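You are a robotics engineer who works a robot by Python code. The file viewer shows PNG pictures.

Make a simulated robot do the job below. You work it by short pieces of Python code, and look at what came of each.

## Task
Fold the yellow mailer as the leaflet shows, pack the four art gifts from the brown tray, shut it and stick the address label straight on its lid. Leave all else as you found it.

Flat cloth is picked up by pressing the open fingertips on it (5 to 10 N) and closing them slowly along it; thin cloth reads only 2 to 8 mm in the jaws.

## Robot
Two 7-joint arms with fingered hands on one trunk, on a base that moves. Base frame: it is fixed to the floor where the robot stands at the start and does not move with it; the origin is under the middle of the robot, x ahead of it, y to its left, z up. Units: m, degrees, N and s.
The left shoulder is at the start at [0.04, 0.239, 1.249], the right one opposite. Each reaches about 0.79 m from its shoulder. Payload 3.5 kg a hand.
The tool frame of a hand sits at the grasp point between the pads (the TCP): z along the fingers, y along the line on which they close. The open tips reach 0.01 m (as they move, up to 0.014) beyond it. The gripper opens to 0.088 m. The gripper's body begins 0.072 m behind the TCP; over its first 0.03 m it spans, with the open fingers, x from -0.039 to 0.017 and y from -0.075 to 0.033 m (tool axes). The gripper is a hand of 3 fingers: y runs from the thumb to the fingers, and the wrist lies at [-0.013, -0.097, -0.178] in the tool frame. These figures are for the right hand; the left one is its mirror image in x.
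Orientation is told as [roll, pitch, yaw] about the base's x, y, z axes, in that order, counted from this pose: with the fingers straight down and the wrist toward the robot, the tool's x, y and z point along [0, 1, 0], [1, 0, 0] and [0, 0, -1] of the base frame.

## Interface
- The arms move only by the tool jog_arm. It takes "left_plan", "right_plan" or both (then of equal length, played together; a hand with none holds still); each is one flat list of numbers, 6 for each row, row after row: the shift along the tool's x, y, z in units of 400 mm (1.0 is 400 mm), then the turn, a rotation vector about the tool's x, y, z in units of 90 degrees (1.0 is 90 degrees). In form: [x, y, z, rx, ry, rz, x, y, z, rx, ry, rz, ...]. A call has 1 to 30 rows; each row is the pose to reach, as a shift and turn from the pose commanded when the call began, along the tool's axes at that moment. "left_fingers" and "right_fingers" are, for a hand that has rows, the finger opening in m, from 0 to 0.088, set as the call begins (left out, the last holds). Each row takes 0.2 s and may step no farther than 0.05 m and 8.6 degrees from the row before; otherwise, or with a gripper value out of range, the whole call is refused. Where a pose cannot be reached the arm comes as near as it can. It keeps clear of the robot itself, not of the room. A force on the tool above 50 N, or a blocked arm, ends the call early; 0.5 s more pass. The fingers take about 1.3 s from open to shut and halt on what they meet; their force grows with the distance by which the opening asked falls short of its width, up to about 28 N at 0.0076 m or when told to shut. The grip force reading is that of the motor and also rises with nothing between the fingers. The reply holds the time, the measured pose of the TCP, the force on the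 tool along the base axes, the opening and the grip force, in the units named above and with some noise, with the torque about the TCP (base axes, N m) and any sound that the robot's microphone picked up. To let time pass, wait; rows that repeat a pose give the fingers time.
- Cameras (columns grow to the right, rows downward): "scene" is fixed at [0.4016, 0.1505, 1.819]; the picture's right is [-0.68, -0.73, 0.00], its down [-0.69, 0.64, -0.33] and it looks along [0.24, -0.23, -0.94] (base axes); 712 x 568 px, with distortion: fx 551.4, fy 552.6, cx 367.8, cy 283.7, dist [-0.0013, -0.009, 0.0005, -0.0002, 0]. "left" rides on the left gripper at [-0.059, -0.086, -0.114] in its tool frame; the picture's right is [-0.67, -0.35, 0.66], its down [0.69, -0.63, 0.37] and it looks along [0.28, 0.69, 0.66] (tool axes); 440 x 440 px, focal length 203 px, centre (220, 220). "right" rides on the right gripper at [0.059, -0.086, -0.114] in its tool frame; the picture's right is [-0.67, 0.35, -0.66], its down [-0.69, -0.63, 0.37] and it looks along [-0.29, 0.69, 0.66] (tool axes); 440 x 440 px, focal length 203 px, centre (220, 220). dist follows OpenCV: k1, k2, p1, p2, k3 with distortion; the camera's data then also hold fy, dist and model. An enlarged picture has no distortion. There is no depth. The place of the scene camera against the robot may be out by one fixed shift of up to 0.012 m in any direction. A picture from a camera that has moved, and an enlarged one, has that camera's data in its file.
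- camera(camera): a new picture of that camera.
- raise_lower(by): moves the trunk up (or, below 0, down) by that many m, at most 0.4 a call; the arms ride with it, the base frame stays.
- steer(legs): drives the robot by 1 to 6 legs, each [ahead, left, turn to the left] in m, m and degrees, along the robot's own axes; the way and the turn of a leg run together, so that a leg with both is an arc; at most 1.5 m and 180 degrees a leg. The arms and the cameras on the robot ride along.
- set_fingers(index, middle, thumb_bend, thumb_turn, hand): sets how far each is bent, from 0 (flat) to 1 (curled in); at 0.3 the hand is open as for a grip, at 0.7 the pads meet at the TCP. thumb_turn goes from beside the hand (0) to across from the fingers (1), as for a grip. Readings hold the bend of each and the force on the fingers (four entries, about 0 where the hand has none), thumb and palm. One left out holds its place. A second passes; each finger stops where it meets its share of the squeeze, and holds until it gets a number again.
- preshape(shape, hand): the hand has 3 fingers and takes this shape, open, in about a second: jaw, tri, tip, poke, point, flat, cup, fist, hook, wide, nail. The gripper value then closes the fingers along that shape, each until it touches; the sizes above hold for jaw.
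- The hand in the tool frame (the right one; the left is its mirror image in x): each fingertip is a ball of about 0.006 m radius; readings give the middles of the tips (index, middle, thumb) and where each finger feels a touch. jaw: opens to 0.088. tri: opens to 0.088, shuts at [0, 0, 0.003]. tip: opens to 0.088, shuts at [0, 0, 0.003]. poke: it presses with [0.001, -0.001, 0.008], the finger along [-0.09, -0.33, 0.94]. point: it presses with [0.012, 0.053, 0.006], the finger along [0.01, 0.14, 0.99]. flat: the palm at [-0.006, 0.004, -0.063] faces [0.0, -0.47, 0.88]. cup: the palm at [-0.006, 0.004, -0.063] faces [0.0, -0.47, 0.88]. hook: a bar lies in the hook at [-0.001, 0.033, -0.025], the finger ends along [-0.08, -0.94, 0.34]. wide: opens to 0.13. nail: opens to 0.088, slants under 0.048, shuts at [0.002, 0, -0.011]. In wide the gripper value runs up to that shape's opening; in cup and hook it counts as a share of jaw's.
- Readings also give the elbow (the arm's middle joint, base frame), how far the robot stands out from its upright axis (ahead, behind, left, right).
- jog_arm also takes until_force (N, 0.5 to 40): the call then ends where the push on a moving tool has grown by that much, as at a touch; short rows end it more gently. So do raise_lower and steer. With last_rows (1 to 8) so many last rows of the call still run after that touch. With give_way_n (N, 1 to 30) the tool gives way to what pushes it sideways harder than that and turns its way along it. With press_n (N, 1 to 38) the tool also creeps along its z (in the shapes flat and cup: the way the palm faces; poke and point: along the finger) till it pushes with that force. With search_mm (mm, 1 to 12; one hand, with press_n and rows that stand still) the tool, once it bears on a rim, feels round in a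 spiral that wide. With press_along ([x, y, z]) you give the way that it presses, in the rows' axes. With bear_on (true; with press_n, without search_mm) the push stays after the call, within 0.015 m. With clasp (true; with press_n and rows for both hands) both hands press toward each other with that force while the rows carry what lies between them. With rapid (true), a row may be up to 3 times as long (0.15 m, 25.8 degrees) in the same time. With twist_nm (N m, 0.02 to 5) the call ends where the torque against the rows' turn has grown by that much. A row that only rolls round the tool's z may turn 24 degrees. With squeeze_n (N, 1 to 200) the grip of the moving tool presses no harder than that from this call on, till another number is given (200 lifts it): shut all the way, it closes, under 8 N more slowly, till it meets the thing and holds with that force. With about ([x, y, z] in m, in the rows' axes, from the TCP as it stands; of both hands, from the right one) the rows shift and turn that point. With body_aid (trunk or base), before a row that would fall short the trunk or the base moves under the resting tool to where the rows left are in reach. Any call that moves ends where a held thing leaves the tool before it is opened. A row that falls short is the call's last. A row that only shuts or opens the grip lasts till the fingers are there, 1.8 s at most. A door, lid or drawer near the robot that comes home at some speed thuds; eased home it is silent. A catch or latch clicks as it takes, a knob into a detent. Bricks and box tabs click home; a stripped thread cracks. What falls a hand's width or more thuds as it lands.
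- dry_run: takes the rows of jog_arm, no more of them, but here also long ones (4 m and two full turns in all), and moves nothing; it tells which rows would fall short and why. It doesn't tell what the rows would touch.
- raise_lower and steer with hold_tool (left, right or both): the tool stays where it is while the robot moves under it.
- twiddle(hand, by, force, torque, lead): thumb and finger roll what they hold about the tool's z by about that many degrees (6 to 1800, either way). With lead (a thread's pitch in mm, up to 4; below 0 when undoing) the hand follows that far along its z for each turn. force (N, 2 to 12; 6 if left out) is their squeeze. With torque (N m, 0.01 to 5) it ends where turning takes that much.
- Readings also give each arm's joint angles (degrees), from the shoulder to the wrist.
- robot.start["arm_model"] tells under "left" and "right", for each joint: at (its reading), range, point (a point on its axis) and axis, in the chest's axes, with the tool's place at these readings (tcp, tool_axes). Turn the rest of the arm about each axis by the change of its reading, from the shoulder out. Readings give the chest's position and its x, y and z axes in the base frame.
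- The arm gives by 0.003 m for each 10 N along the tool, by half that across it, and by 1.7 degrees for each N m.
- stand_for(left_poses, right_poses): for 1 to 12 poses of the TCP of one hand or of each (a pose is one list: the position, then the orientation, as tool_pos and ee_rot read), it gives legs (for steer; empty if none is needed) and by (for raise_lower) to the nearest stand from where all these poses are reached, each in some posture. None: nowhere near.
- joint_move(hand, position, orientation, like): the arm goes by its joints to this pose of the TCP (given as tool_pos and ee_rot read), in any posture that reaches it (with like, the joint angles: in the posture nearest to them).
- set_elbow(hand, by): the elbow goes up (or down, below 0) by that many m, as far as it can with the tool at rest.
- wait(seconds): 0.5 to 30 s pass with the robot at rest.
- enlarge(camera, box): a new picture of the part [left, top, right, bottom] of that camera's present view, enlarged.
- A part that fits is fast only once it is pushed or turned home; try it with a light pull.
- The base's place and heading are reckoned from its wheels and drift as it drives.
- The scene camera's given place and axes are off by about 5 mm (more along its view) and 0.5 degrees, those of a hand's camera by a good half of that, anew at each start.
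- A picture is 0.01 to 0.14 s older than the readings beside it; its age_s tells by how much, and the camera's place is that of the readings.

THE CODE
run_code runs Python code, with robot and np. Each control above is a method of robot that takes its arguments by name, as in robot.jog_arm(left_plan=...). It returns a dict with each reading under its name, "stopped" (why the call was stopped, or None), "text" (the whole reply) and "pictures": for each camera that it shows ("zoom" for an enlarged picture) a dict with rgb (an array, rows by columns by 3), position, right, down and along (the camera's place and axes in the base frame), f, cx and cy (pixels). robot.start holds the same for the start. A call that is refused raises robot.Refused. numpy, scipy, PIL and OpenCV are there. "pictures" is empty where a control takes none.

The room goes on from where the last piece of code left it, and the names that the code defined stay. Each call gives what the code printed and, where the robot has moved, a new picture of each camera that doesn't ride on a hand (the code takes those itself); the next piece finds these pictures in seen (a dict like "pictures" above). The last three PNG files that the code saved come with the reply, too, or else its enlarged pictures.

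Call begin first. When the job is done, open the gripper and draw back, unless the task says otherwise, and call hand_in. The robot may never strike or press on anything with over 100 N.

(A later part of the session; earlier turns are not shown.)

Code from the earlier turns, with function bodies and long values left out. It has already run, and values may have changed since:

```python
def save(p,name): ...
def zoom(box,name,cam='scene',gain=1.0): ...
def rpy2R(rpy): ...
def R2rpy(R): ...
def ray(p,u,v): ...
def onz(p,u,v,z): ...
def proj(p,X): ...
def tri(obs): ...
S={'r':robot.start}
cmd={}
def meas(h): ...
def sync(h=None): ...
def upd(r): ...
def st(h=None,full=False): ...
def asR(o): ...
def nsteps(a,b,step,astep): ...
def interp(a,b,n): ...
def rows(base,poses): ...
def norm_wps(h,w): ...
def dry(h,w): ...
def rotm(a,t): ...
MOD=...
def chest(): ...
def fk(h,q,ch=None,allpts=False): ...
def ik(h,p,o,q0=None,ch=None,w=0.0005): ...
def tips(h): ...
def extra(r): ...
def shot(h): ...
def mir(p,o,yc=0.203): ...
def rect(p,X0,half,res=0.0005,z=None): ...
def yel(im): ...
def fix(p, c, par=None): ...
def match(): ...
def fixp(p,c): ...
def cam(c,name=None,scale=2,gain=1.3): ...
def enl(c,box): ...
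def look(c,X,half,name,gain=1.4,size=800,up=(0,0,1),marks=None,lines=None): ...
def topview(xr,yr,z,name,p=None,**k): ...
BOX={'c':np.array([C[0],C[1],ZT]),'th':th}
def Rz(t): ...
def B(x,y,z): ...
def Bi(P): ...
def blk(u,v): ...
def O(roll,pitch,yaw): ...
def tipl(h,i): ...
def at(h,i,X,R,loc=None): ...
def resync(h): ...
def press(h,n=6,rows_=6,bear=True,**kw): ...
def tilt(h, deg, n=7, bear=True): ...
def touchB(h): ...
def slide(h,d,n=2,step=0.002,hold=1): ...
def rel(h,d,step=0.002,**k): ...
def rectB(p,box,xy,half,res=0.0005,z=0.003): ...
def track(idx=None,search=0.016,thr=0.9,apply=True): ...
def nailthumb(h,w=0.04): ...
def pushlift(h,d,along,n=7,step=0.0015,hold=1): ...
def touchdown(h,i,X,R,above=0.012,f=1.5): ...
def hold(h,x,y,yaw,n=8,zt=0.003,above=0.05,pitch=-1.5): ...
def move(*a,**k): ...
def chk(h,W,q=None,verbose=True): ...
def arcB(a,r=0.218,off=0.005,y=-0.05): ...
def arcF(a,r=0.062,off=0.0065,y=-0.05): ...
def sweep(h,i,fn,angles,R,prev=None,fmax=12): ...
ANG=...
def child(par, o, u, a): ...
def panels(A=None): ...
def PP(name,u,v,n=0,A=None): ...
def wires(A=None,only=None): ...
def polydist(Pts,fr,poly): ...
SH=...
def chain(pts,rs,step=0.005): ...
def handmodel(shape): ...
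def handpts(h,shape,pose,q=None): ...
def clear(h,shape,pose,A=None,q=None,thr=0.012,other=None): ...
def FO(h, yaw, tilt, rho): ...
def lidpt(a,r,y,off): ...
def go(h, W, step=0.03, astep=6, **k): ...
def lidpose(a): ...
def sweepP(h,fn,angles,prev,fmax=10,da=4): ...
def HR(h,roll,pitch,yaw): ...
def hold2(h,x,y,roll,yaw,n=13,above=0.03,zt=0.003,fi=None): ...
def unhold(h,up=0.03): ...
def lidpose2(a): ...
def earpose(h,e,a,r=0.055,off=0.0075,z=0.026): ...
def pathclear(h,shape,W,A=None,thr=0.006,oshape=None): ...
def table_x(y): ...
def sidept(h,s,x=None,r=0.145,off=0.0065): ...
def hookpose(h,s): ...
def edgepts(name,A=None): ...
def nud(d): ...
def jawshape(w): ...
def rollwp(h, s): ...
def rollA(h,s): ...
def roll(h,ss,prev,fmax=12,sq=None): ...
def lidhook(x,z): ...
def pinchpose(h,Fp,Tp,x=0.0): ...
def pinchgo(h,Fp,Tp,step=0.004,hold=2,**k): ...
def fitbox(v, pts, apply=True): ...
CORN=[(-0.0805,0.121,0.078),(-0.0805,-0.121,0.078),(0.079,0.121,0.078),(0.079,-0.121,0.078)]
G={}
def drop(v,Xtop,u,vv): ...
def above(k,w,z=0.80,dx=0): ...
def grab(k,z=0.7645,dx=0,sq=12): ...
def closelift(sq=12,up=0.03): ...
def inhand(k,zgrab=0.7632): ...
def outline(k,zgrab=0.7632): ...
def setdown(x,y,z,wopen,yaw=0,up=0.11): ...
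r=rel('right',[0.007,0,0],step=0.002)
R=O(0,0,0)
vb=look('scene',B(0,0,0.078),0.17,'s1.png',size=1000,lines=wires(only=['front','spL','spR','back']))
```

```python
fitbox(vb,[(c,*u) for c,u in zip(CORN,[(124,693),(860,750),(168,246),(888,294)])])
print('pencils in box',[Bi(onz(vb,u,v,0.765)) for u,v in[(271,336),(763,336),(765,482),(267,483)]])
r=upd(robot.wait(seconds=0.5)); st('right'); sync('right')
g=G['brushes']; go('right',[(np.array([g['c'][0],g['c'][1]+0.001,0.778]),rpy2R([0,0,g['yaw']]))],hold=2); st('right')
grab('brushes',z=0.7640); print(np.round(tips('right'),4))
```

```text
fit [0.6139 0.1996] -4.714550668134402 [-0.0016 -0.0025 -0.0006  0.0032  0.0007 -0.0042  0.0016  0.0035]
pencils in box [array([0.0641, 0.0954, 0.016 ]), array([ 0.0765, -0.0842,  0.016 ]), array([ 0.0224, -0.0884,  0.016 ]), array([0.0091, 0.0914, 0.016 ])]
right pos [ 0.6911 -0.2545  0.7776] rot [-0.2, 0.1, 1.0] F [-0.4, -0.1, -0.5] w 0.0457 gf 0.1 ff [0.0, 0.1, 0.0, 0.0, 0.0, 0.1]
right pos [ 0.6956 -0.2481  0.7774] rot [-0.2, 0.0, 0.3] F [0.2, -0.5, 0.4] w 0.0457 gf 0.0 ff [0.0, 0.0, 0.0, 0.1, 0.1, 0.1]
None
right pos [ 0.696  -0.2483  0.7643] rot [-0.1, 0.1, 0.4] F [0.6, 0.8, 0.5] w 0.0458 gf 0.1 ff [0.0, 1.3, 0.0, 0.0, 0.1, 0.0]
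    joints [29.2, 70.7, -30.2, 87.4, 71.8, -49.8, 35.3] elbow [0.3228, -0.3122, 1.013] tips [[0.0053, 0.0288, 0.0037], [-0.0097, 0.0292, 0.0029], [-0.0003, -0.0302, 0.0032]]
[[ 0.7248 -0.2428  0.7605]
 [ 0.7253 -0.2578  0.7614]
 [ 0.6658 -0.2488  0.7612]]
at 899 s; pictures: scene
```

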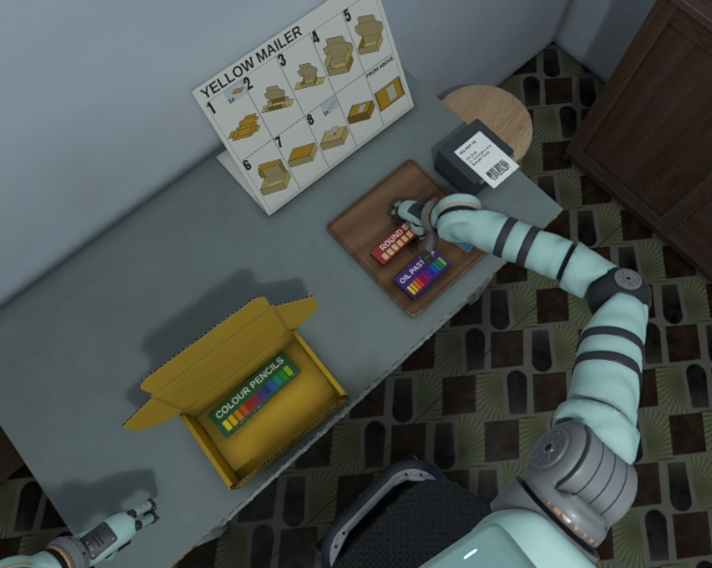

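```python
closelift()
assert 0.03<S['r']['right_gripper_width']<0.04
def carry(x,y,yaw=0):
    p,R=cmd['right']
    W=[(np.array([min(p[0],0.70),p[1],0.87]),R),(B(-0.01,-0.28,0.125),O(0,0,yaw)),(B(-0.01,y,0.125),O(0,0,yaw)),(B(x,y,0.105),O(0,0,yaw))]
    go('right',[(np.array([p[0],p[1],0.83]),R)]+W,step=0.02); st('right',True)
carry(-0.023,0)
v=look('right',B(-0.01,0,0.07),0.15,'r1.png',lines=[outline('brushes',0.7643)]+wires(only=['front','spL','spR','back']))
```

```text
right pos [ 0.6958 -0.2485  0.7642] rot [-0.1, -0.1, 0.2] F [0.2, -0.2, 1.8] w 0.0334 gf 12.1 ff [8.1, 3.7, 0.1, 0.0, 10.1, 0.0]
    joints [29.1, 70.7, -30.2, 87.4, 71.7, -49.8, 35.3] elbow [0.3228, -0.3122, 1.013] tips [[0.0054, 0.0222, 0.0021], [-0.0089, 0.023, 0.0026], [0.0001, -0.0229, 0.0014]]
[]
right pos [ 0.6959 -0.2496  0.7933] rot [-0.2, 0.2, 0.4] F [0.4, 0.1, -0.9] w 0.0331 gf 12.4 ff [6.8, 3.8, 0.1, 0.0, 10.6, 0.0]
    joints [30.0, 74.0, -29.2, 90.4, 75.1, -52.8, 37.0] elbow [0.3207, -0.3185, 1.0304] tips [[0.0064, 0.0223, 0.0028], [-0.0089, 0.023, 0.0026], [0.0001, -0.0229, 0.0014]]
[] None
!! off right 0.0049 0.2
right pos [0.5957 0.2024 0.8535] rot [0.0, -0.2, -4.8] F [0.5, 0.0, -0.9] w 0.0312 gf 11.7 ff [6.9, 3.6, 0.0, 0.1, 10.5, 0.0]
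    joints [67.3, 25.0, -62.8, 115.8, 78.1, -137.5, 141.3] elbow [0.4945, -0.0835, 0.9747] tips [[0.0051, 0.0209, 0.0031], [-0.0096, 0.0219, 0.0037], [-0.0012, -0.0241, 0.0037]]
at 910 s; pictures: scene, r1.png
```

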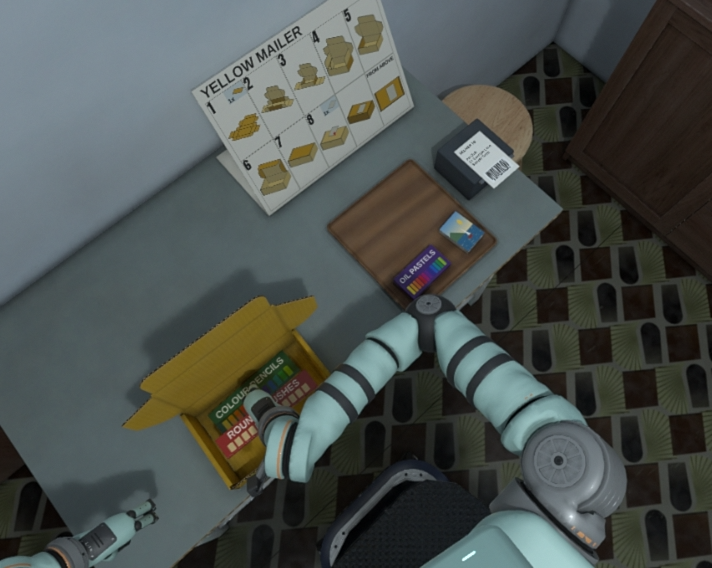

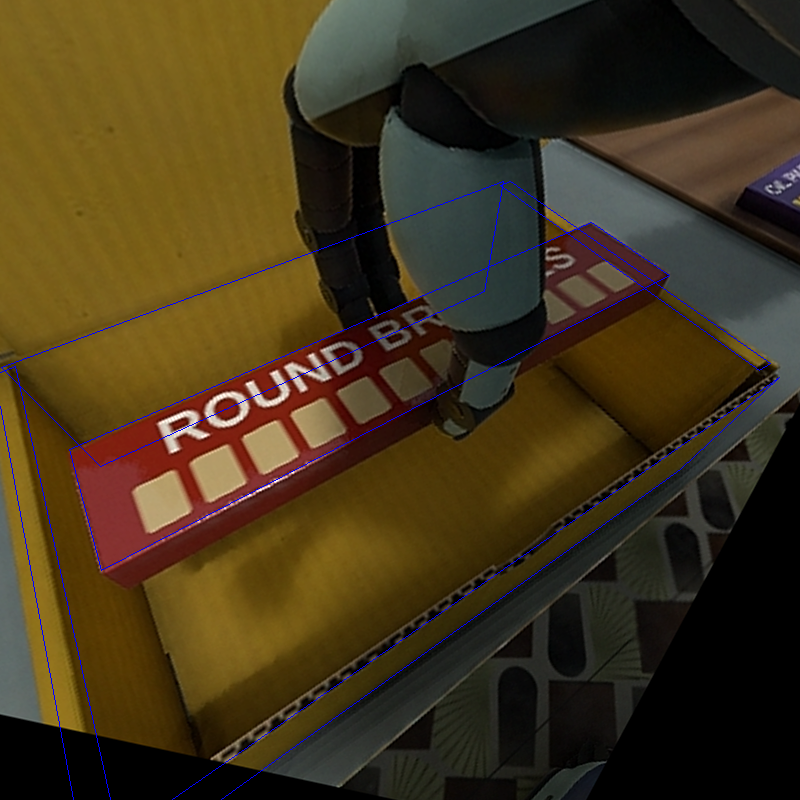

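```python
sync('right')
setdown(-0.022,0.001,0.014,0.042)
R=O(0,0,0); p=Bi(cmd['right'][0])
go('right',[(B(p[0],p[1],0.04),R)],step=0.008)
go('right',[(B(-0.015,0,0.11),R),(B(-0.012,-0.28,0.11),R),(np.array([0.61,-0.2,0.85]),rpy2R([0,0,0.6]))])
above('pastels',0.066,z=0.782)
print(np.round(tips('right'),4))
v=look('right',G['pastels']['c'],0.07,'r1.png',marks=list(G['pastels']['X'])+[t for t in tips('right')])
vb=look('scene',B(0,0,0.078),0.17,'s1.png',size=1000,lines=wires(only=['front','spL','spR','back']))
```

```text
stopped in row 6 (right hand): the force on the tool changed by as much as was asked; the commanded pose now lies on the row's line, as far along as the tool got [-0.0233 -0.0005  0.0141] ["stopped in row 6 (right hand): the force on the tool changed by as much as was asked; the commanded pose now lies on the row's line, as far along as the tool got"]
right pos [0.5906 0.201  0.7631] rot [0.0, 0.4, -4.7] F [0.6, -1.0, -0.1] w 0.0324 gf 11.8 ff [7.1, 3.7, 0.0, 0.0, 10.7, 0.1]
STOPPED stopped in row 6 (right hand): the force on the tool changed by as much as was asked; the commanded pose now lies on the row's line, as far along as the tool got
right pos [0.5904 0.2009 0.7633] rot [0.0, 0.4, -4.7] F [-0.4, -0.5, 0.5] w 0.0426 gf 0.0 ff [0.1, 0.6, 0.1, 0.1, 0.1, 0.1]
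    joints [59.9, 24.1, -70.9, 108.5, 57.3, -119.6, 131.9] elbow [0.4686, -0.0896, 0.9381] tips [[0.0048, 0.0259, 0.0022], [-0.01, 0.0277, 0.0027], [-0.0008, -0.0289, 0.0037]]
[]
right pos [ 0.6075 -0.2012  0.7821] rot [0.0, 0.0, 0.7] F [-0.6, 0.1, -0.2] w 0.0669 gf 0.1 ff [0.0, 0.0, 0.1, 0.1, 0.0, 0.1]
    joints [17.3, 85.5, -32.0, 113.6, 56.7, -46.5, 62.7] elbow [0.2748, -0.3387, 1.0715] tips [[0.0047, 0.0391, 0.0031], [-0.0103, 0.0398, 0.0028], [0.0003, -0.0404, 0.0027]]
[[ 0.6465 -0.196   0.779 ]
 [ 0.6474 -0.211   0.7793]
 [ 0.5671 -0.2014  0.7794]]
at 924 s; pictures: scene, r1.png, s1.png
```

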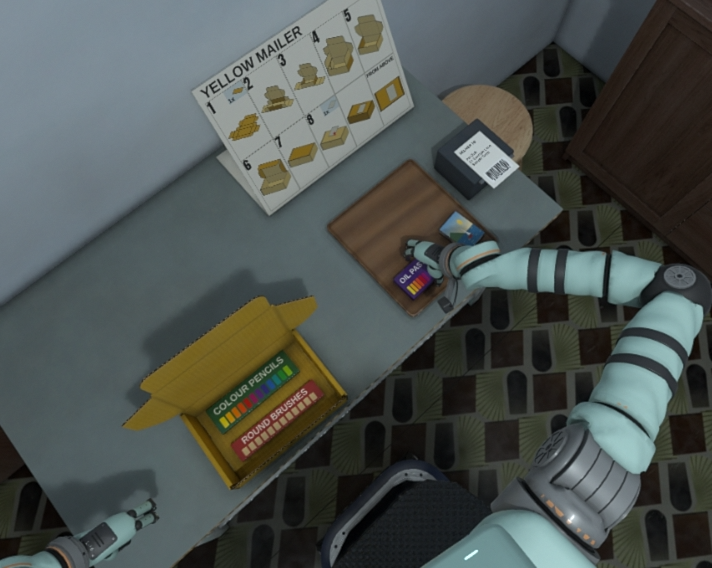

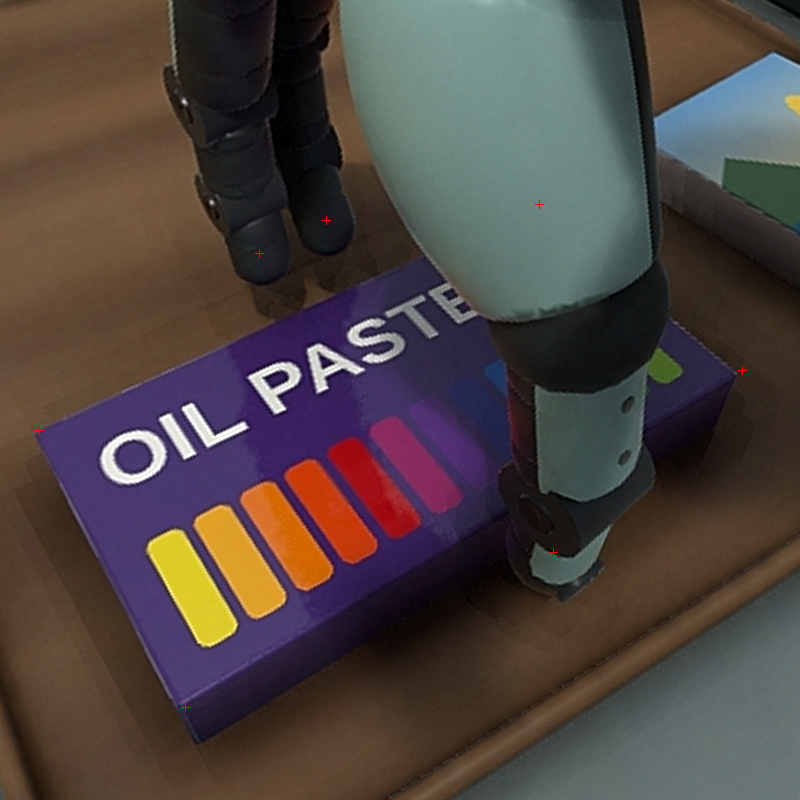

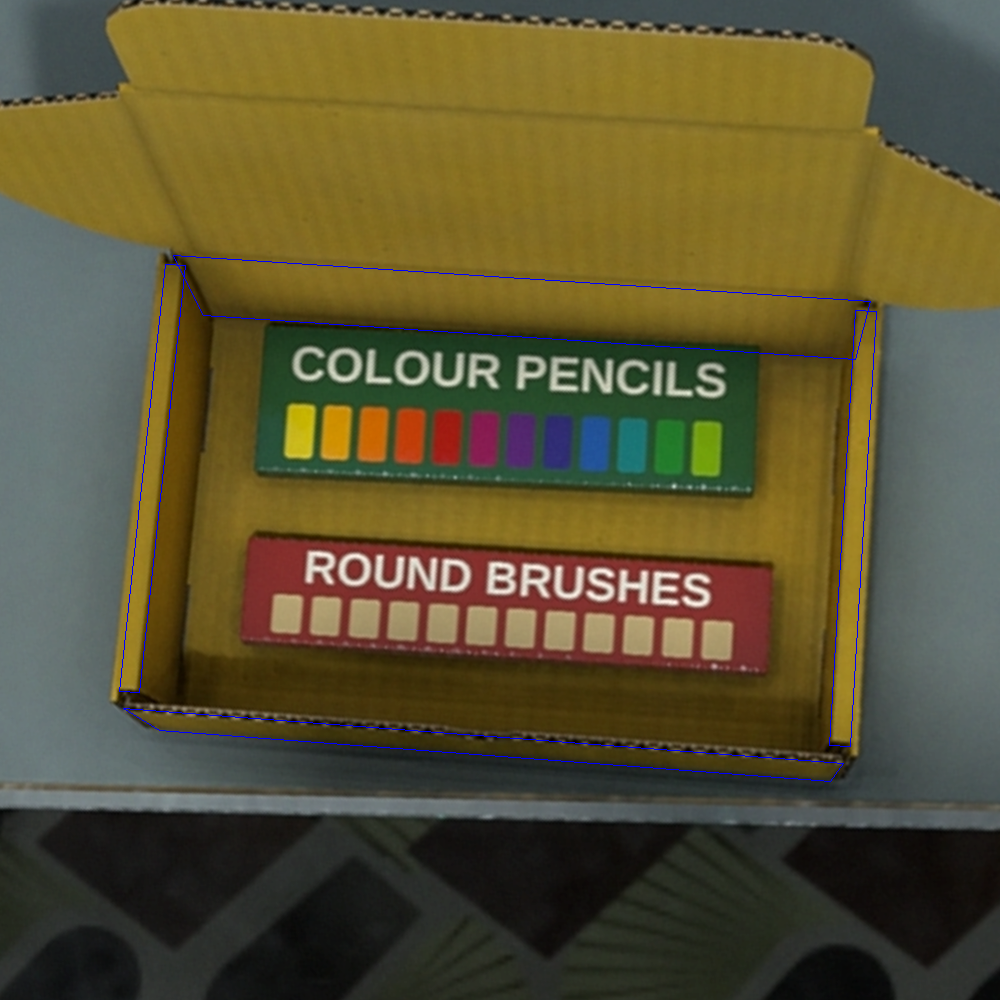

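```python
grab('pastels',z=0.7660,dx=0.0015); zg=meas('right')[0][2]
closelift()
assert 0.048<S['r']['right_gripper_width']<0.06
carry(0.008,0.032)
v=look('right',B(0.0,0.02,0.07),0.15,'r1.png',lines=[outline('pastels',zg)]+wires(only=['front','spL','spR','back']))
```

```text
None
right pos [ 0.6101 -0.2022  0.7651] rot [0.0, 0.0, 0.7] F [-0.3, 0.1, 0.1] w 0.0669 gf 0.1 ff [0.0, 0.0, 0.1, 0.1, 0.0, 0.1]
    joints [17.2, 82.9, -32.9, 111.7, 54.6, -46.1, 62.0] elbow [0.2733, -0.3347, 1.0575] tips [[0.0047, 0.0391, 0.0031], [-0.0103, 0.0398, 0.0028], [0.0003, -0.0404, 0.0027]]
right pos [ 0.6101 -0.2021  0.7651] rot [0.0, 0.0, 0.7] F [-0.2, 1.3, 0.2] w 0.0539 gf 11.8 ff [7.1, 3.8, 0.1, 0.1, 10.9, 0.1]
    joints [17.2, 82.9, -32.9, 111.7, 54.6, -46.1, 62.0] elbow [0.2733, -0.3347, 1.0575] tips [[0.005, 0.0303, 0.0032], [-0.01, 0.0318, 0.0035], [-0.0004, -0.033, 0.0031]]
[]
right pos [ 0.6095 -0.2024  0.7956] rot [0.0, 0.0, 0.7] F [0.3, 0.8, -2.2] w 0.0537 gf 11.7 ff [6.9, 4.0, 0.1, 0.0, 11.0, 0.0]
    joints [17.9, 87.4, -31.4, 114.7, 59.0, -47.1, 62.8] elbow [0.2704, -0.3381, 1.085] tips [[0.005, 0.0303, 0.0032], [-0.01, 0.0318, 0.0035], [-0.0004, -0.033, 0.0031]]
[] None
right pos [0.623  0.2324 0.854 ] rot [0.1, 0.1, -4.4] F [0.3, 0.5, -1.0] w 0.0541 gf 12.2 ff [6.9, 4.0, 0.1, 0.1, 10.9, 0.0]
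    joints [71.6, 21.3, -63.6, 106.4, 74.3, -129.5, 134.7] elbow [0.5054, -0.0576, 0.9861] tips [[0.005, 0.0303, 0.0032], [-0.01, 0.0318, 0.0035], [-0.0004, -0.033, 0.0031]]
at 936 s; pictures: scene, r1.png
```

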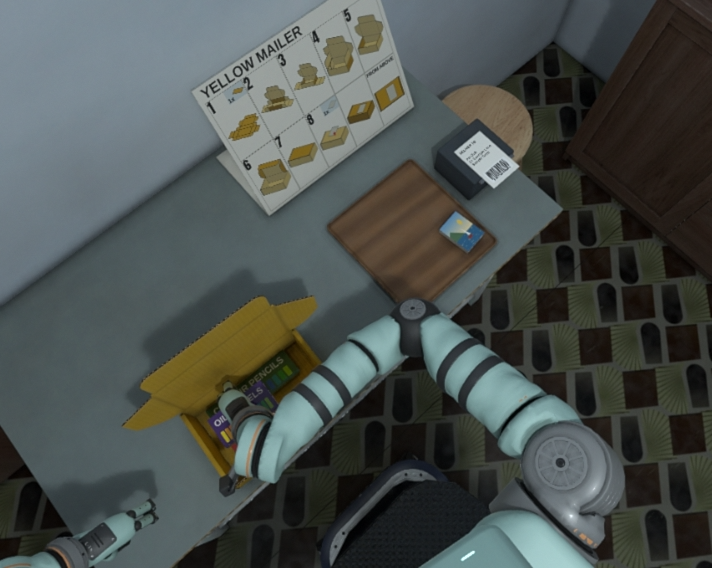

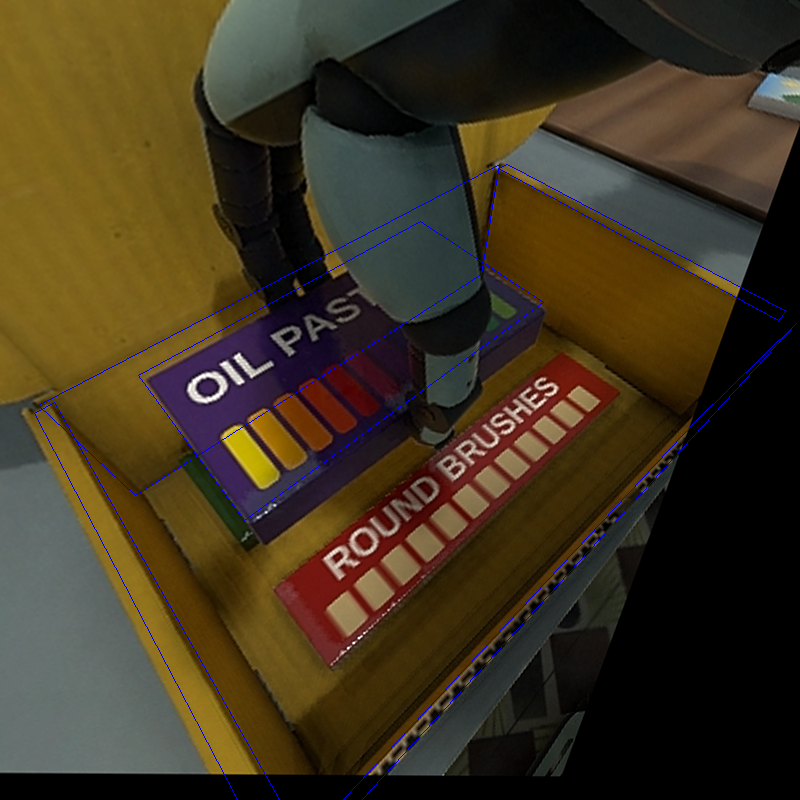

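```python
setdown(0.006,0.032,0.027,0.064)
R=O(0,0,0); p=Bi(cmd['right'][0])
go('right',[(B(p[0],p[1],0.055),R)],step=0.008)
go('right',[(B(-0.005,0.02,0.11),R),(B(-0.012,-0.28,0.11),R),(np.array([0.615,-0.32,0.85]),rpy2R([0,0,6]))])
above('canvas',0.085,z=0.780)
print(np.round(tips('right'),4))
v=look('right',G['canvas']['c'],0.07,'r1.png',marks=list(G['canvas']['X'])+[t for t in tips('right')])
vb=look('scene',B(0,0,0.078),0.17,'s1.png',size=1000,lines=wires(only=['front','spL','spR','back']))
```

```text
stopped in row 6 (right hand): the force on the tool changed by as much as was asked; the commanded pose now lies on the row's line, as far along as the tool got [0.0053 0.0323 0.0283] ["stopped in row 6 (right hand): the force on the tool changed by as much as was asked; the commanded pose now lies on the row's line, as far along as the tool got"]
right pos [0.6218 0.2313 0.7773] rot [-0.3, -0.2, -4.9] F [0.6, 0.6, -0.6] w 0.0524 gf 12.2 ff [7.4, 3.9, 0.0, 0.0, 11.1, 0.1]
STOPPED stopped in row 6 (right hand): the force on the tool changed by as much as was asked; the commanded pose now lies on the row's line, as far along as the tool got
right pos [0.6215 0.2311 0.7779] rot [-0.3, -0.2, -5.0] F [-0.4, 0.1, -1.3] w 0.064 gf 0.2 ff [0.0, 0.0, 0.0, 0.0, 0.0, 0.0]
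    joints [65.4, 19.7, -70.0, 100.0, 59.0, -116.7, 129.0] elbow [0.488, -0.0566, 0.9543] tips [[0.0047, 0.0378, 0.0031], [-0.0086, 0.0377, 0.0022], [-0.0007, -0.0394, 0.0024]]
[]
right pos [ 0.6152 -0.3266  0.78  ] rot [0.0, 0.4, 6.8] F [1.9, -0.2, 0.6] w 0.0799 gf 0.0 ff [0.0, 0.1, 0.0, 0.0, 0.0, 0.0]
    joints [20.0, 92.7, -40.3, 90.2, 104.0, -25.4, -0.1] elbow [0.2706, -0.3409, 1.1065] tips [[0.005, 0.048, 0.0029], [-0.0095, 0.0478, 0.0019], [-0.0003, -0.0489, 0.0017]]
[[ 0.6622 -0.316   0.7768]
 [ 0.6638 -0.3304  0.7778]
 [ 0.5667 -0.3327  0.7786]]
at 950 s; pictures: scene, r1.png, s1.png
```

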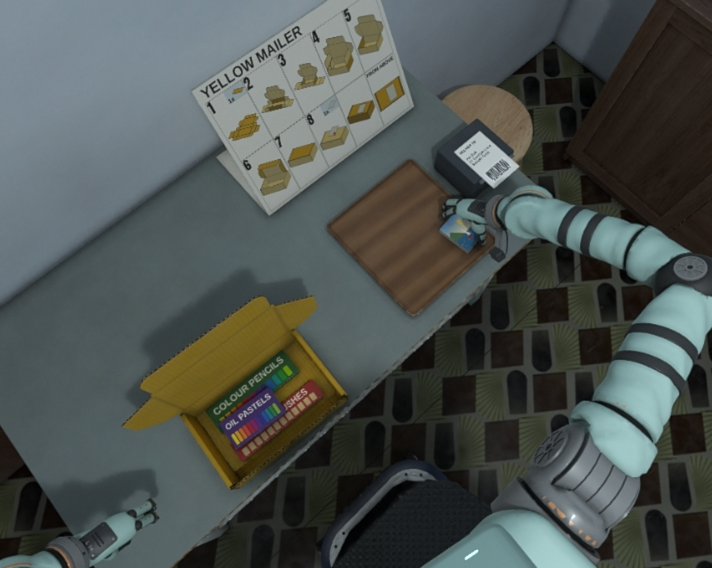

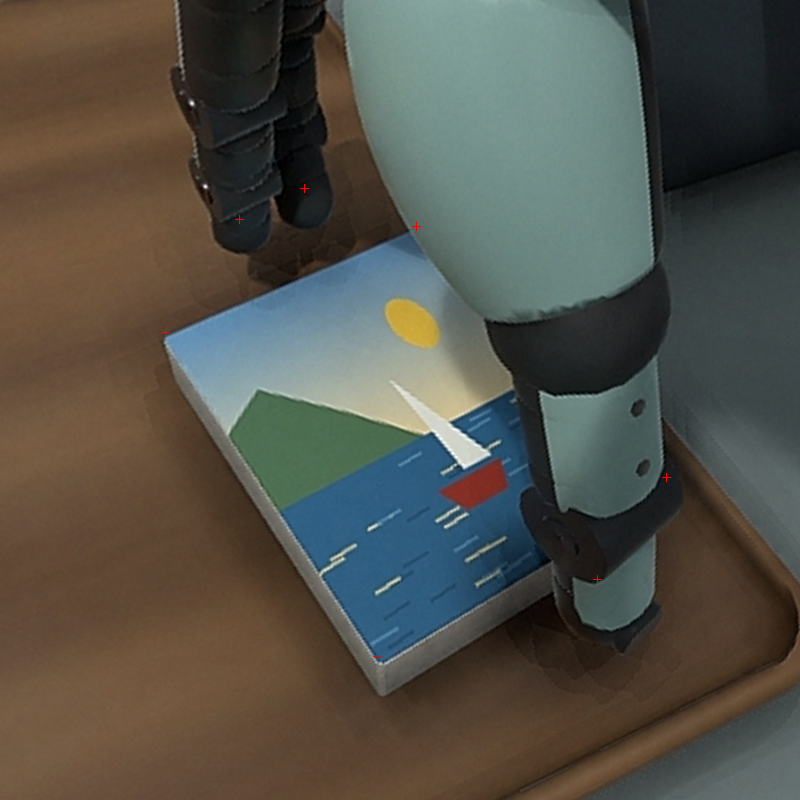

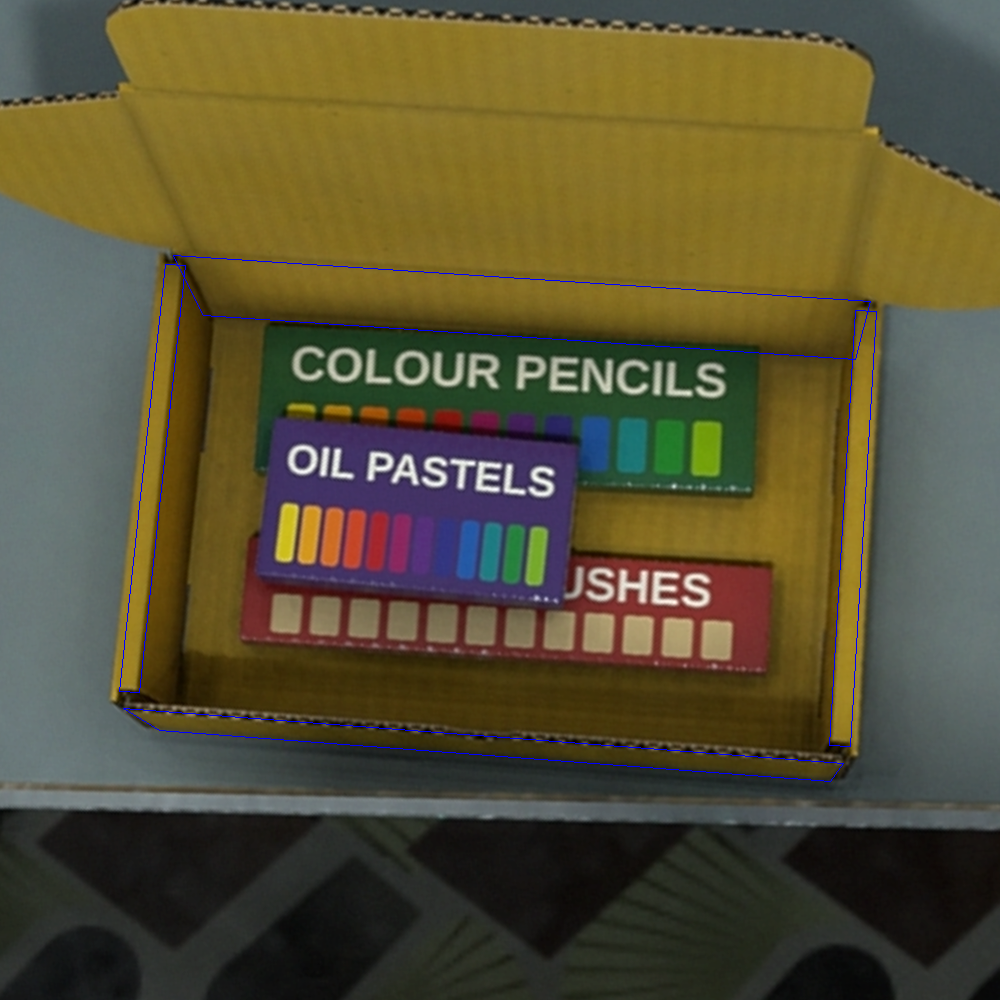

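```python
print('pastels in box',[Bi(onz(vb,u,v,0.781)) for u,v in[(275,418),(578,440),(566,603),(260,574)]])
grab('canvas',z=0.7645,dx=0.0); zg=meas('right')[0][2]
closelift()
assert 0.066<S['r']['right_gripper_width']<0.078
carry(0.003,-0.058)
v=look('right',B(0.0,-0.03,0.07),0.15,'r1.png',lines=[outline('canvas',zg)]+wires(only=['front','spL','spR','back']))
```

```text
pastels in box [array([0.0337, 0.0861, 0.032 ]), array([ 0.0333, -0.023 ,  0.032 ]), array([-0.0258, -0.0233,  0.032 ]), array([-0.0234,  0.0859,  0.032 ])]
None
right pos [ 0.6148 -0.3271  0.7631] rot [0.0, 0.4, 6.8] F [0.5, 0.1, 0.3] w 0.0799 gf 0.0 ff [0.0, 0.0, 0.1, 0.0, 0.1, 0.0]
    joints [20.1, 90.3, -40.9, 88.6, 102.3, -24.8, -0.5] elbow [0.273, -0.3389, 1.0966] tips [[0.005, 0.048, 0.0029], [-0.0095, 0.0478, 0.0019], [-0.0003, -0.0489, 0.0017]]
right pos [ 0.6147 -0.3271  0.763 ] rot [0.0, 0.4, 6.8] F [-0.5, -0.2, -0.4] w 0.0706 gf 12.0 ff [9.0, 3.5, 0.1, 0.1, 12.4, 0.0]
    joints [20.1, 90.3, -40.9, 88.6, 102.2, -24.8, -0.5] elbow [0.273, -0.3389, 1.0966] tips [[0.005, 0.0426, 0.0031], [-0.0093, 0.0435, 0.0028], [-0.0001, -0.0408, 0.0024]]
[]
right pos [ 0.6135 -0.326   0.7944] rot [0.0, 0.4, 6.8] F [0.5, 0.3, -0.1] w 0.0705 gf 11.6 ff [8.9, 3.5, 0.0, 0.1, 12.3, 0.1]
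    joints [19.6, 94.7, -39.4, 91.6, 105.4, -26.0, 0.4] elbow [0.2703, -0.3393, 1.12] tips [[0.005, 0.0426, 0.0031], [-0.0093, 0.0435, 0.0028], [-0.0001, -0.0408, 0.0024]]
[] None
right pos [0.6128 0.1411 0.8549] rot [-0.1, 0.3, -4.7] F [-0.7, -0.1, 0.2] w 0.0715 gf 12.0 ff [8.2, 3.3, 0.0, 0.0, 11.6, 0.0]
    joints [65.3, 37.1, -60.9, 121.0, 75.1, -127.2, 131.9] elbow [0.4857, -0.1449, 0.9887] tips [[0.0049, 0.0413, 0.0029], [-0.0095, 0.0426, 0.0047], [0.0004, -0.0416, 0.0033]]
at 962 s; pictures: scene, r1.png
```

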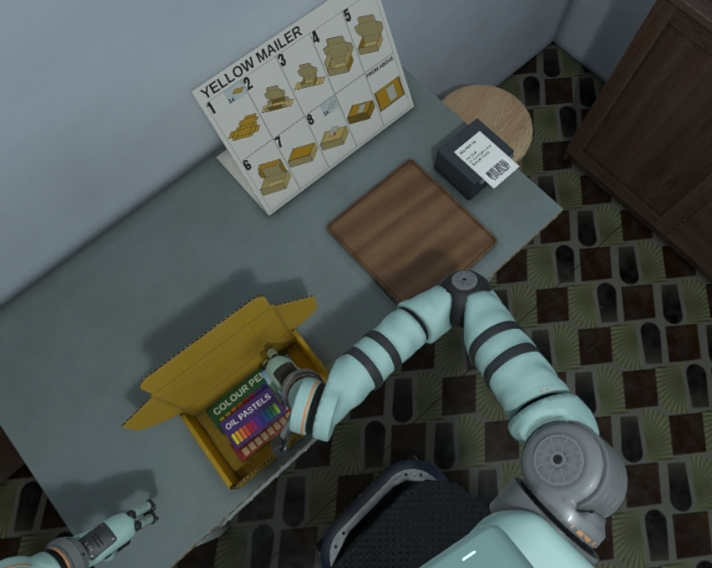

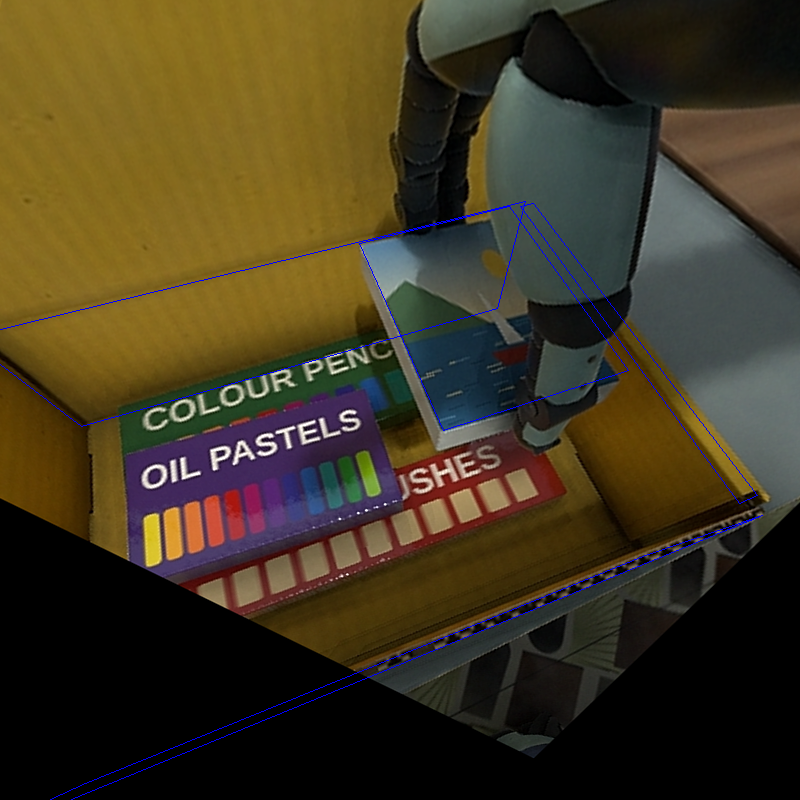

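```python
setdown(0.005,-0.058,0.026,0.082)
R=O(0,0,0); p=Bi(cmd['right'][0])
go('right',[(B(p[0],p[1],0.055),R)],step=0.008)
go('right',[(B(-0.012,-0.058,0.12),R),(B(-0.015,-0.28,0.12),R)])
r=upd(robot.jog_arm(right_plan=[0.]*6,squeeze_n=200))
vb=look('scene',B(0,0,0.078),0.17,'s1.png',size=1000,lines=wires(only=['front','spL','spR','back']))
st('right',True); st('left',True)
```

```text
stopped in row 6 (right hand): the force on the tool changed by as much as was asked; the commanded pose now lies on the row's line, as far along as the tool got [ 0.0053 -0.0589  0.0272] ["stopped in row 6 (right hand): the force on the tool changed by as much as was asked; the commanded pose now lies on the row's line, as far along as the tool got"]
right pos [0.6143 0.1404 0.7762] rot [0.2, 0.1, -4.8] F [-0.5, 0.0, 0.7] w 0.0711 gf 12.9 ff [8.4, 3.1, 0.0, 0.0, 11.3, 0.1]
STOPPED stopped in row 6 (right hand): the force on the tool changed by as much as was asked; the commanded pose now lies on the row's line, as far along as the tool got
right pos [0.6143 0.1404 0.7763] rot [0.2, 0.1, -4.8] F [0.5, 0.0, -0.4] w 0.0806 gf 0.0 ff [0.1, 0.0, 0.1, 0.0, 0.0, 0.0]
    joints [57.8, 35.2, -66.5, 114.3, 56.6, -113.0, 124.0] elbow [0.4588, -0.1478, 0.9516] tips [[0.0053, 0.0463, 0.0037], [-0.0098, 0.047, 0.0034], [0.0007, -0.0468, 0.0009]]
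[]
right pos [ 0.5742 -0.0773  0.8677] rot [-0.1, -0.3, -4.7] F [-0.1, 0.0, 0.4] w 0.0807 gf 0.1 ff [0.0, 0.0, 0.0, 0.0, 0.1, 0.0]
    joints [34.9, 81.8, -35.8, 139.0, 66.3, -88.3, 100.1] elbow [0.3204, -0.3252, 1.0719] tips [[0.0053, 0.0463, 0.0037], [-0.0098, 0.047, 0.0034], [0.0007, -0.0468, 0.0009]]
left pos [0.5915 0.4594 0.8833] rot [0.1, -0.2, -87.8] F [-0.6, -0.3, -0.8] w 0.0359 gf 0.0 ff [0.0, 0.1, 0.0, 0.1, 0.0, 0.0]
    joints [39.6, 73.3, -27.2, 108.0, 132.1, -85.2, -30.0] elbow [0.3522, 0.7035, 1.0432] tips [[-0.0048, 0.0236, 0.0025], [0.0087, 0.0246, 0.0022], [0.0004, -0.0239, 0.0017]]
at 972 s; pictures: scene, s1.png
```

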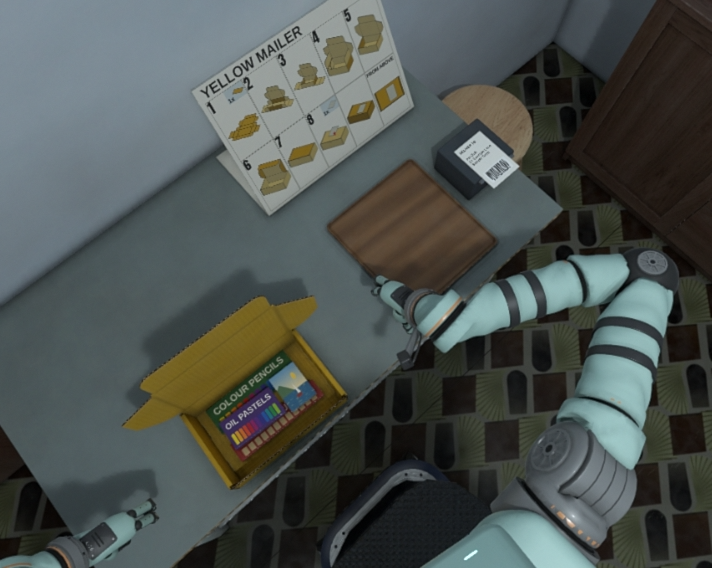

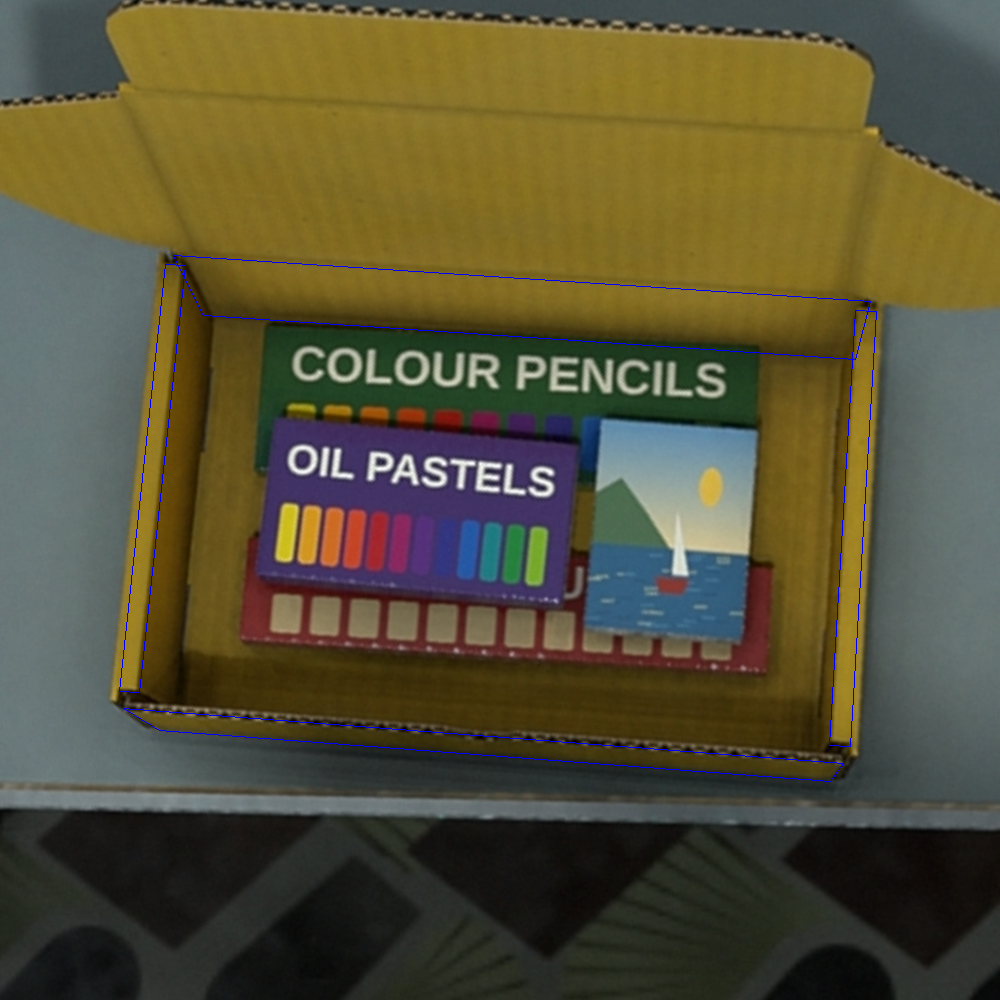

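```python
print(MOD['right']['rg'].tolist())
def pinchpanel(h,name,u,v,psi,lag=0,A=None,n=0):
    A={**ANG,**(A or {})}
    X=PP(name,u,v,n,A)
    A2=dict(A); A2[name]=A[name]-lag
    (P,U,V,N),_=panels(A2)[name]
    s=np.radians(psi)
    z=-U*np.cos(s)-V*np.sin(s); y=-N; x=np.cross(y,z)
    R=Rz(BOX['th'])@np.array([x,y,z]).T
    return (X-R@np.array([0,0,0.003]),R)
def follow(h,W,q=None,ch=None,pr=True):
    q=S['r'][h+'_joint angles'] if q is None else q
    cur=(fk(h,q,ch)); out=[]
    for w in W:
        for P in interp(cur,w,nsteps(cur,w,0.04,12)): q,e,ea=ik(h,P[0],P[1],q0=q,ch=ch)
        cur=w; rg=MOD[h]['rg']; mg=np.min(np.minimum(q-rg[:,0],rg[:,1]-q)); out.append((q,e,ea,mg))
        if pr: print(np.round(w[0],3),np.round(q),round(e,4),round(ea,1),'margin',round(mg))
    return out
for psi in(0,-25,-45):
    print('psi',psi)
    W=[pinchpanel('right','tuck',0.055,-0.02,psi,lag,{'tuck':a}) for a,lag in((0,-5),(30,0),(60,5),(85,8),(108,10))]
    follow('right',W)
```

```text
[[-66.0, 170.0], [-23.0, 147.0], [-147.0, 147.0], [2.0, 144.0], [-164.0, 164.0], [-164.0, 164.0], [-172.0, 172.0]]
psi 0
[0.696 0.173 1.035] [  92.   36.  -54.  102.   95. -128.  124.] 0.0 0.0 margin 36
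[0.667 0.175 1.028] [  88.   36.  -63.  122.   75. -140.  143.] 0.0 0.0 margin 22
[0.645 0.177 1.008] [  81.   32.  -79.  127.   49. -156.  157.] 0.0 0.0 margin 8
[0.637 0.178 0.984] [  77.   28.  -94.  118.   24. -162.  166.] 0.0 0.0 margin 2
[0.639 0.177 0.961] [  71.   24. -100.  100.   -0. -161.  170.] 0.0 0.0 margin 2
psi -25
[0.696 0.171 1.035] [  77.   43.  -42.  112.   81. -103.  117.] 0.0 0.0 margin 32
[0.667 0.174 1.028] [  68.   43.  -48.  130.   47. -103.  122.] 0.0 0.0 margin 14
[0.646 0.176 1.008] [ 59.  43. -63. 134.   2. -96. 122.] 0.0 0.0 margin 10
[0.637 0.176 0.984] [ 54.  42. -75. 124. -37. -90. 131.] 0.0 0.0 margin 20
[0.639 0.176 0.962] [ 53.  38. -81. 106. -62. -96. 146.] 0.0 0.0 margin 26
psi -45
[0.696 0.171 1.035] [ 64.  46. -34. 116.  70. -80. 112.] 0.0 0.0 margin 28
[0.667 0.173 1.028] [ 51.  43. -36. 130.  34. -71. 108.] 0.0 0.0 margin 14
[0.646 0.175 1.007] [ 37.  40. -41. 131. -12. -49. 103.] 0.0 0.0 margin 13
[0.638 0.175 0.984] [ 28.  36. -43. 120. -73. -33. 131.] 0.0 0.0 margin 24
[0.64  0.175 0.962] [  35.   38.  -54.  104. -108.  -55.  166.] 0.0 0.0 margin 6
at 972 s; pictures: none, as the robot has not moved
```

```python
print(SH.keys())
def dustpose(h,phi,th,lag,psi,u=0.048,v=0.108,tuck=70):
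    nm='dustL' if h=='left' else 'dustR'
    A={nm:phi,'lid':th,'tuck':tuck}
    return pinchpanel(h,nm,u,v,psi,lag,A),A
seq=[(0,0,-10,45),(17,0,-5,45),(45,0,5,45),(70,0,13,45),(94,0,22,45),(94,15,22,48),(94,30,22,52),(94,45,22,55)]
res={}
for h in('right','left'):
    print(h); W=[dustpose(h,*s)[0] for s in seq]; res[h]=(W,follow(h,W))
for i,s in enumerate(seq):
    A={'dustL':s[0],'dustR':s[0],'lid':s[1],'tuck':70}
    oth=handpts('left','shut',res['left'][0][i],q=res['left'][1][i][0])
    print(s,[c for c in clear('right','shut',res['right'][0][i],A,q=res['right'][1][i][0],thr=0.015,other=oth)])
```

```text
dict_keys(['jaw', 'shut', 'point', 'poke', 'nt', 'flat', 'spread', 'j40', 'j88', 'j69', 'j59', 'j53', 'j44', 'j33', 'j20', 'j8', 'j10', 'j61', 'j43', 'j50'])
right
[0.679 0.031 0.937] [ 38.  63. -26. 122.  63. -63. 106.] 0.0 0.0 margin 22
[0.665 0.034 0.937] [ 36.  57. -25. 130.  54. -81. 127.] 0.0 0.0 margin 14
[0.646 0.048 0.937] [  37.   43.  -29.  137.   50. -117.  154.] 0.0 0.0 margin 7
[0.636 0.067 0.937] [  36.   18.  -30.  134.   42. -149.  167.] 0.0 0.0 margin 5
[0.634 0.087 0.937] [  35.   -0.  -30.  125.   23. -158.  170.] 0.0 0.0 margin 2
[0.608 0.089 0.921] [  27.    7.  -43.  128.    2. -141.  170.] 0.0 0.0 margin 2
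[0.586 0.091 0.898] [  18.   10.  -50.  126.  -24. -123.  170.] 0.0 0.0 margin 2
[0.571 0.093 0.871] [  1.   2. -46. 117. -62. -90. 170.] 0.0 0.0 margin 2
left
[0.706 0.356 0.937] [ 46.  63. -33. 112.  75. -54.  88.] 0.0 0.0 margin 32
[0.692 0.355 0.937] [ 41.  60. -29. 121.  60. -67. 112.] 0.0 0.0 margin 23
[0.67  0.344 0.937] [ 41.  50. -31. 131.  50. -98. 143.] 0.0 0.0 margin 13
[0.657 0.327 0.937] [  41.   31.  -32.  132.   47. -134.  163.] 0.0 0.0 margin 9
[0.653 0.307 0.937] [  39.   10.  -31.  126.   35. -153.  170.] 0.0 0.0 margin 2
[0.626 0.309 0.921] [  31.   17.  -43.  131.   12. -136.  170.] 0.0 0.0 margin 2
[0.604 0.311 0.898] [  22.   20.  -50.  129.  -14. -118.  170.] 0.0 0.0 margin 2
[0.589 0.312 0.871] [  7.  14. -47. 121. -50. -89. 170.] 0.0 0.0 margin 2
(0, 0, -10, 45) [(-2, 'middle', 'dustR'), (-1, 'thumb', 'dustR'), (0, 'index', 'dustR')]
(17, 0, -5, 45) [(-2, 'middle', 'dustR'), (-1, 'index', 'dustR'), (-1, 'thumb', 'dustR')]
(45, 0, 5, 45) [(-1, 'index', 'dustR'), (-1, 'thumb', 'dustR'), (0, 'middle', 'dustR')]
(70, 0, 13, 45) [(-2, 'index', 'dustR'), (-1, 'thumb', 'dustR'), (0, 'middle', 'dustR')]
(94, 0, 22, 45) [(-3, 'index', 'dustR'), (-1, 'thumb', 'dustR'), (1, 'middle', 'dustR'), (19, 'wrist', 'o_wrist'), (21, 'cam', 'o_cam')]
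(94, 15, 22, 48) [(-3, 'index', 'dustR'), (-1, 'thumb', 'dustR'), (1, 'middle', 'dustR'), (15, 'wrist', 'o_wrist'), (16, 'cam', 'o_cam'), (24, 'arm', 'o_wrist'), (24, 'wrist', 'o_arm')]
(94, 30, 22, 52) [(-3, 'index', 'dustR'), (-1, 'thumb', 'dustR'), (1, 'middle', 'dustR'), (10, 'cam', 'o_cam'), (10, 'wrist', 'o_wrist'), (18, 'arm', 'o_wrist'), (18, 'wrist', 'o_arm')]
(94, 45, 22, 55) [(-3, 'index', 'dustR'), (-1, 'thumb', 'dustR'), (1, 'middle', 'dustR'), (5, 'wrist', 'o_wrist'), (6, 'cam', 'o_cam'), (12, 'thumb', 'tuck'), (13, 'arm', 'o_wrist'), (14, 'wrist', 'o_arm'), (22, 'arm', 'o_arm')]
at 972 s; pictures: none, as the robot has not moved
```

```python
B0=dict(c=BOX['c'].copy(),th=BOX['th'])
cp,cR=chest(); print(cp)
seq=[(0,0,-10,45),(17,0,-5,45),(45,0,7,45),(70,0,18,45),(94,0,28,45),(94,15,28,50),(94,30,28,55),(94,45,28,60)]
for bx in(0.665,0.69):
  for ch in((cp,cR),(np.array([0.15,0.2,1.198]),cR)):
    BOX['c']=np.array([bx,0.2,0.749]); BOX['th']=0.0
    W=[dustpose('right',*s)[0] for s in seq]; o=follow('right',W,ch=ch,pr=False)
    print(bx,ch[0][2],[(round(x[3]),round(x[1],3)) for x in o],np.round(o[4][0]),np.round(o[-1][0]))
    W=[pinchpanel('right','tuck',0.055,-0.02,-25,lag,{'tuck':a}) for a,lag in((0,-5),(30,0),(60,5),(85,8),(108,10))]
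    o=follow('right',W,ch=ch,pr=False); print('   tuck',[(round(x[3]),round(x[1],3)) for x in o],np.round(o[0][0]))
BOX.update(B0)
```

```text
[0.1764 0.1996 1.1168]
0.665 1.1168 [(39, np.float64(0.0)), (30, np.float64(0.0)), (21, np.float64(0.0)), (17, np.float64(0.0)), (7, np.float64(0.0)), (2, np.float64(0.0)), (2, np.float64(0.0)), (2, np.float64(0.0))] [  44.   14.  -30.  118.   35. -142.  165.] [  20.   18.  -49.  116.  -33. -103.  170.]
   tuck [(47, np.float64(0.0)), (26, np.float64(0.0)), (20, np.float64(0.0)), (29, np.float64(0.0)), (20, np.float64(0.0))] [ 78.  39. -40.  97.  78. -93.  99.]
0.665 1.198 [(52, np.float64(0.0)), (42, np.float64(0.0)), (33, np.float64(0.0)), (29, np.float64(0.0)), (18, np.float64(0.0)), (9, np.float64(0.0)), (2, np.float64(0.0)), (2, np.float64(0.0))] [  37.   13.  -31.  107.   14. -115.  154.] [ 11.   5. -37.  97. -58. -75. 170.]
   tuck [(53, np.float64(0.0)), (35, np.float64(0.0)), (33, np.float64(0.0)), (31, np.float64(0.0)), (2, np.float64(0.0))] [ 72.  35. -44.  91.  67. -80.  91.]
0.69 1.1168 [(46, np.float64(0.0)), (36, np.float64(0.0)), (27, np.float64(0.0)), (20, np.float64(0.0)), (8, np.float64(0.0)), (2, np.float64(0.0)), (2, np.float64(0.0)), (2, np.float64(0.0))] [  47.   16.  -29.  113.   34. -137.  164.] [  23.   17.  -47.  113.  -31. -101.  170.]
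   tuck [(54, np.float64(0.0)), (32, np.float64(0.0)), (25, np.float64(0.0)), (34, np.float64(0.0)), (16, np.float64(0.0))] [ 80.  37. -40.  90.  77. -90.  93.]
0.69 1.198 [(59, np.float64(0.0)), (49, np.float64(0.0)), (39, np.float64(0.0)), (30, np.float64(0.0)), (18, np.float64(0.0)), (9, np.float64(0.0)), (2, np.float64(0.0)), (2, np.float64(0.0))] [  41.   14.  -31.  101.   16. -112.  154.] [ 15.   5. -35.  93. -57. -74. 170.]
   tuck [(56, np.float64(0.0)), (41, np.float64(0.0)), (39, np.float64(0.0)), (30, np.float64(0.0)), (2, np.float64(0.001))] [ 74.  33. -43.  83.  68. -77.  85.]
at 972 s; pictures: none, as the robot has not moved
```

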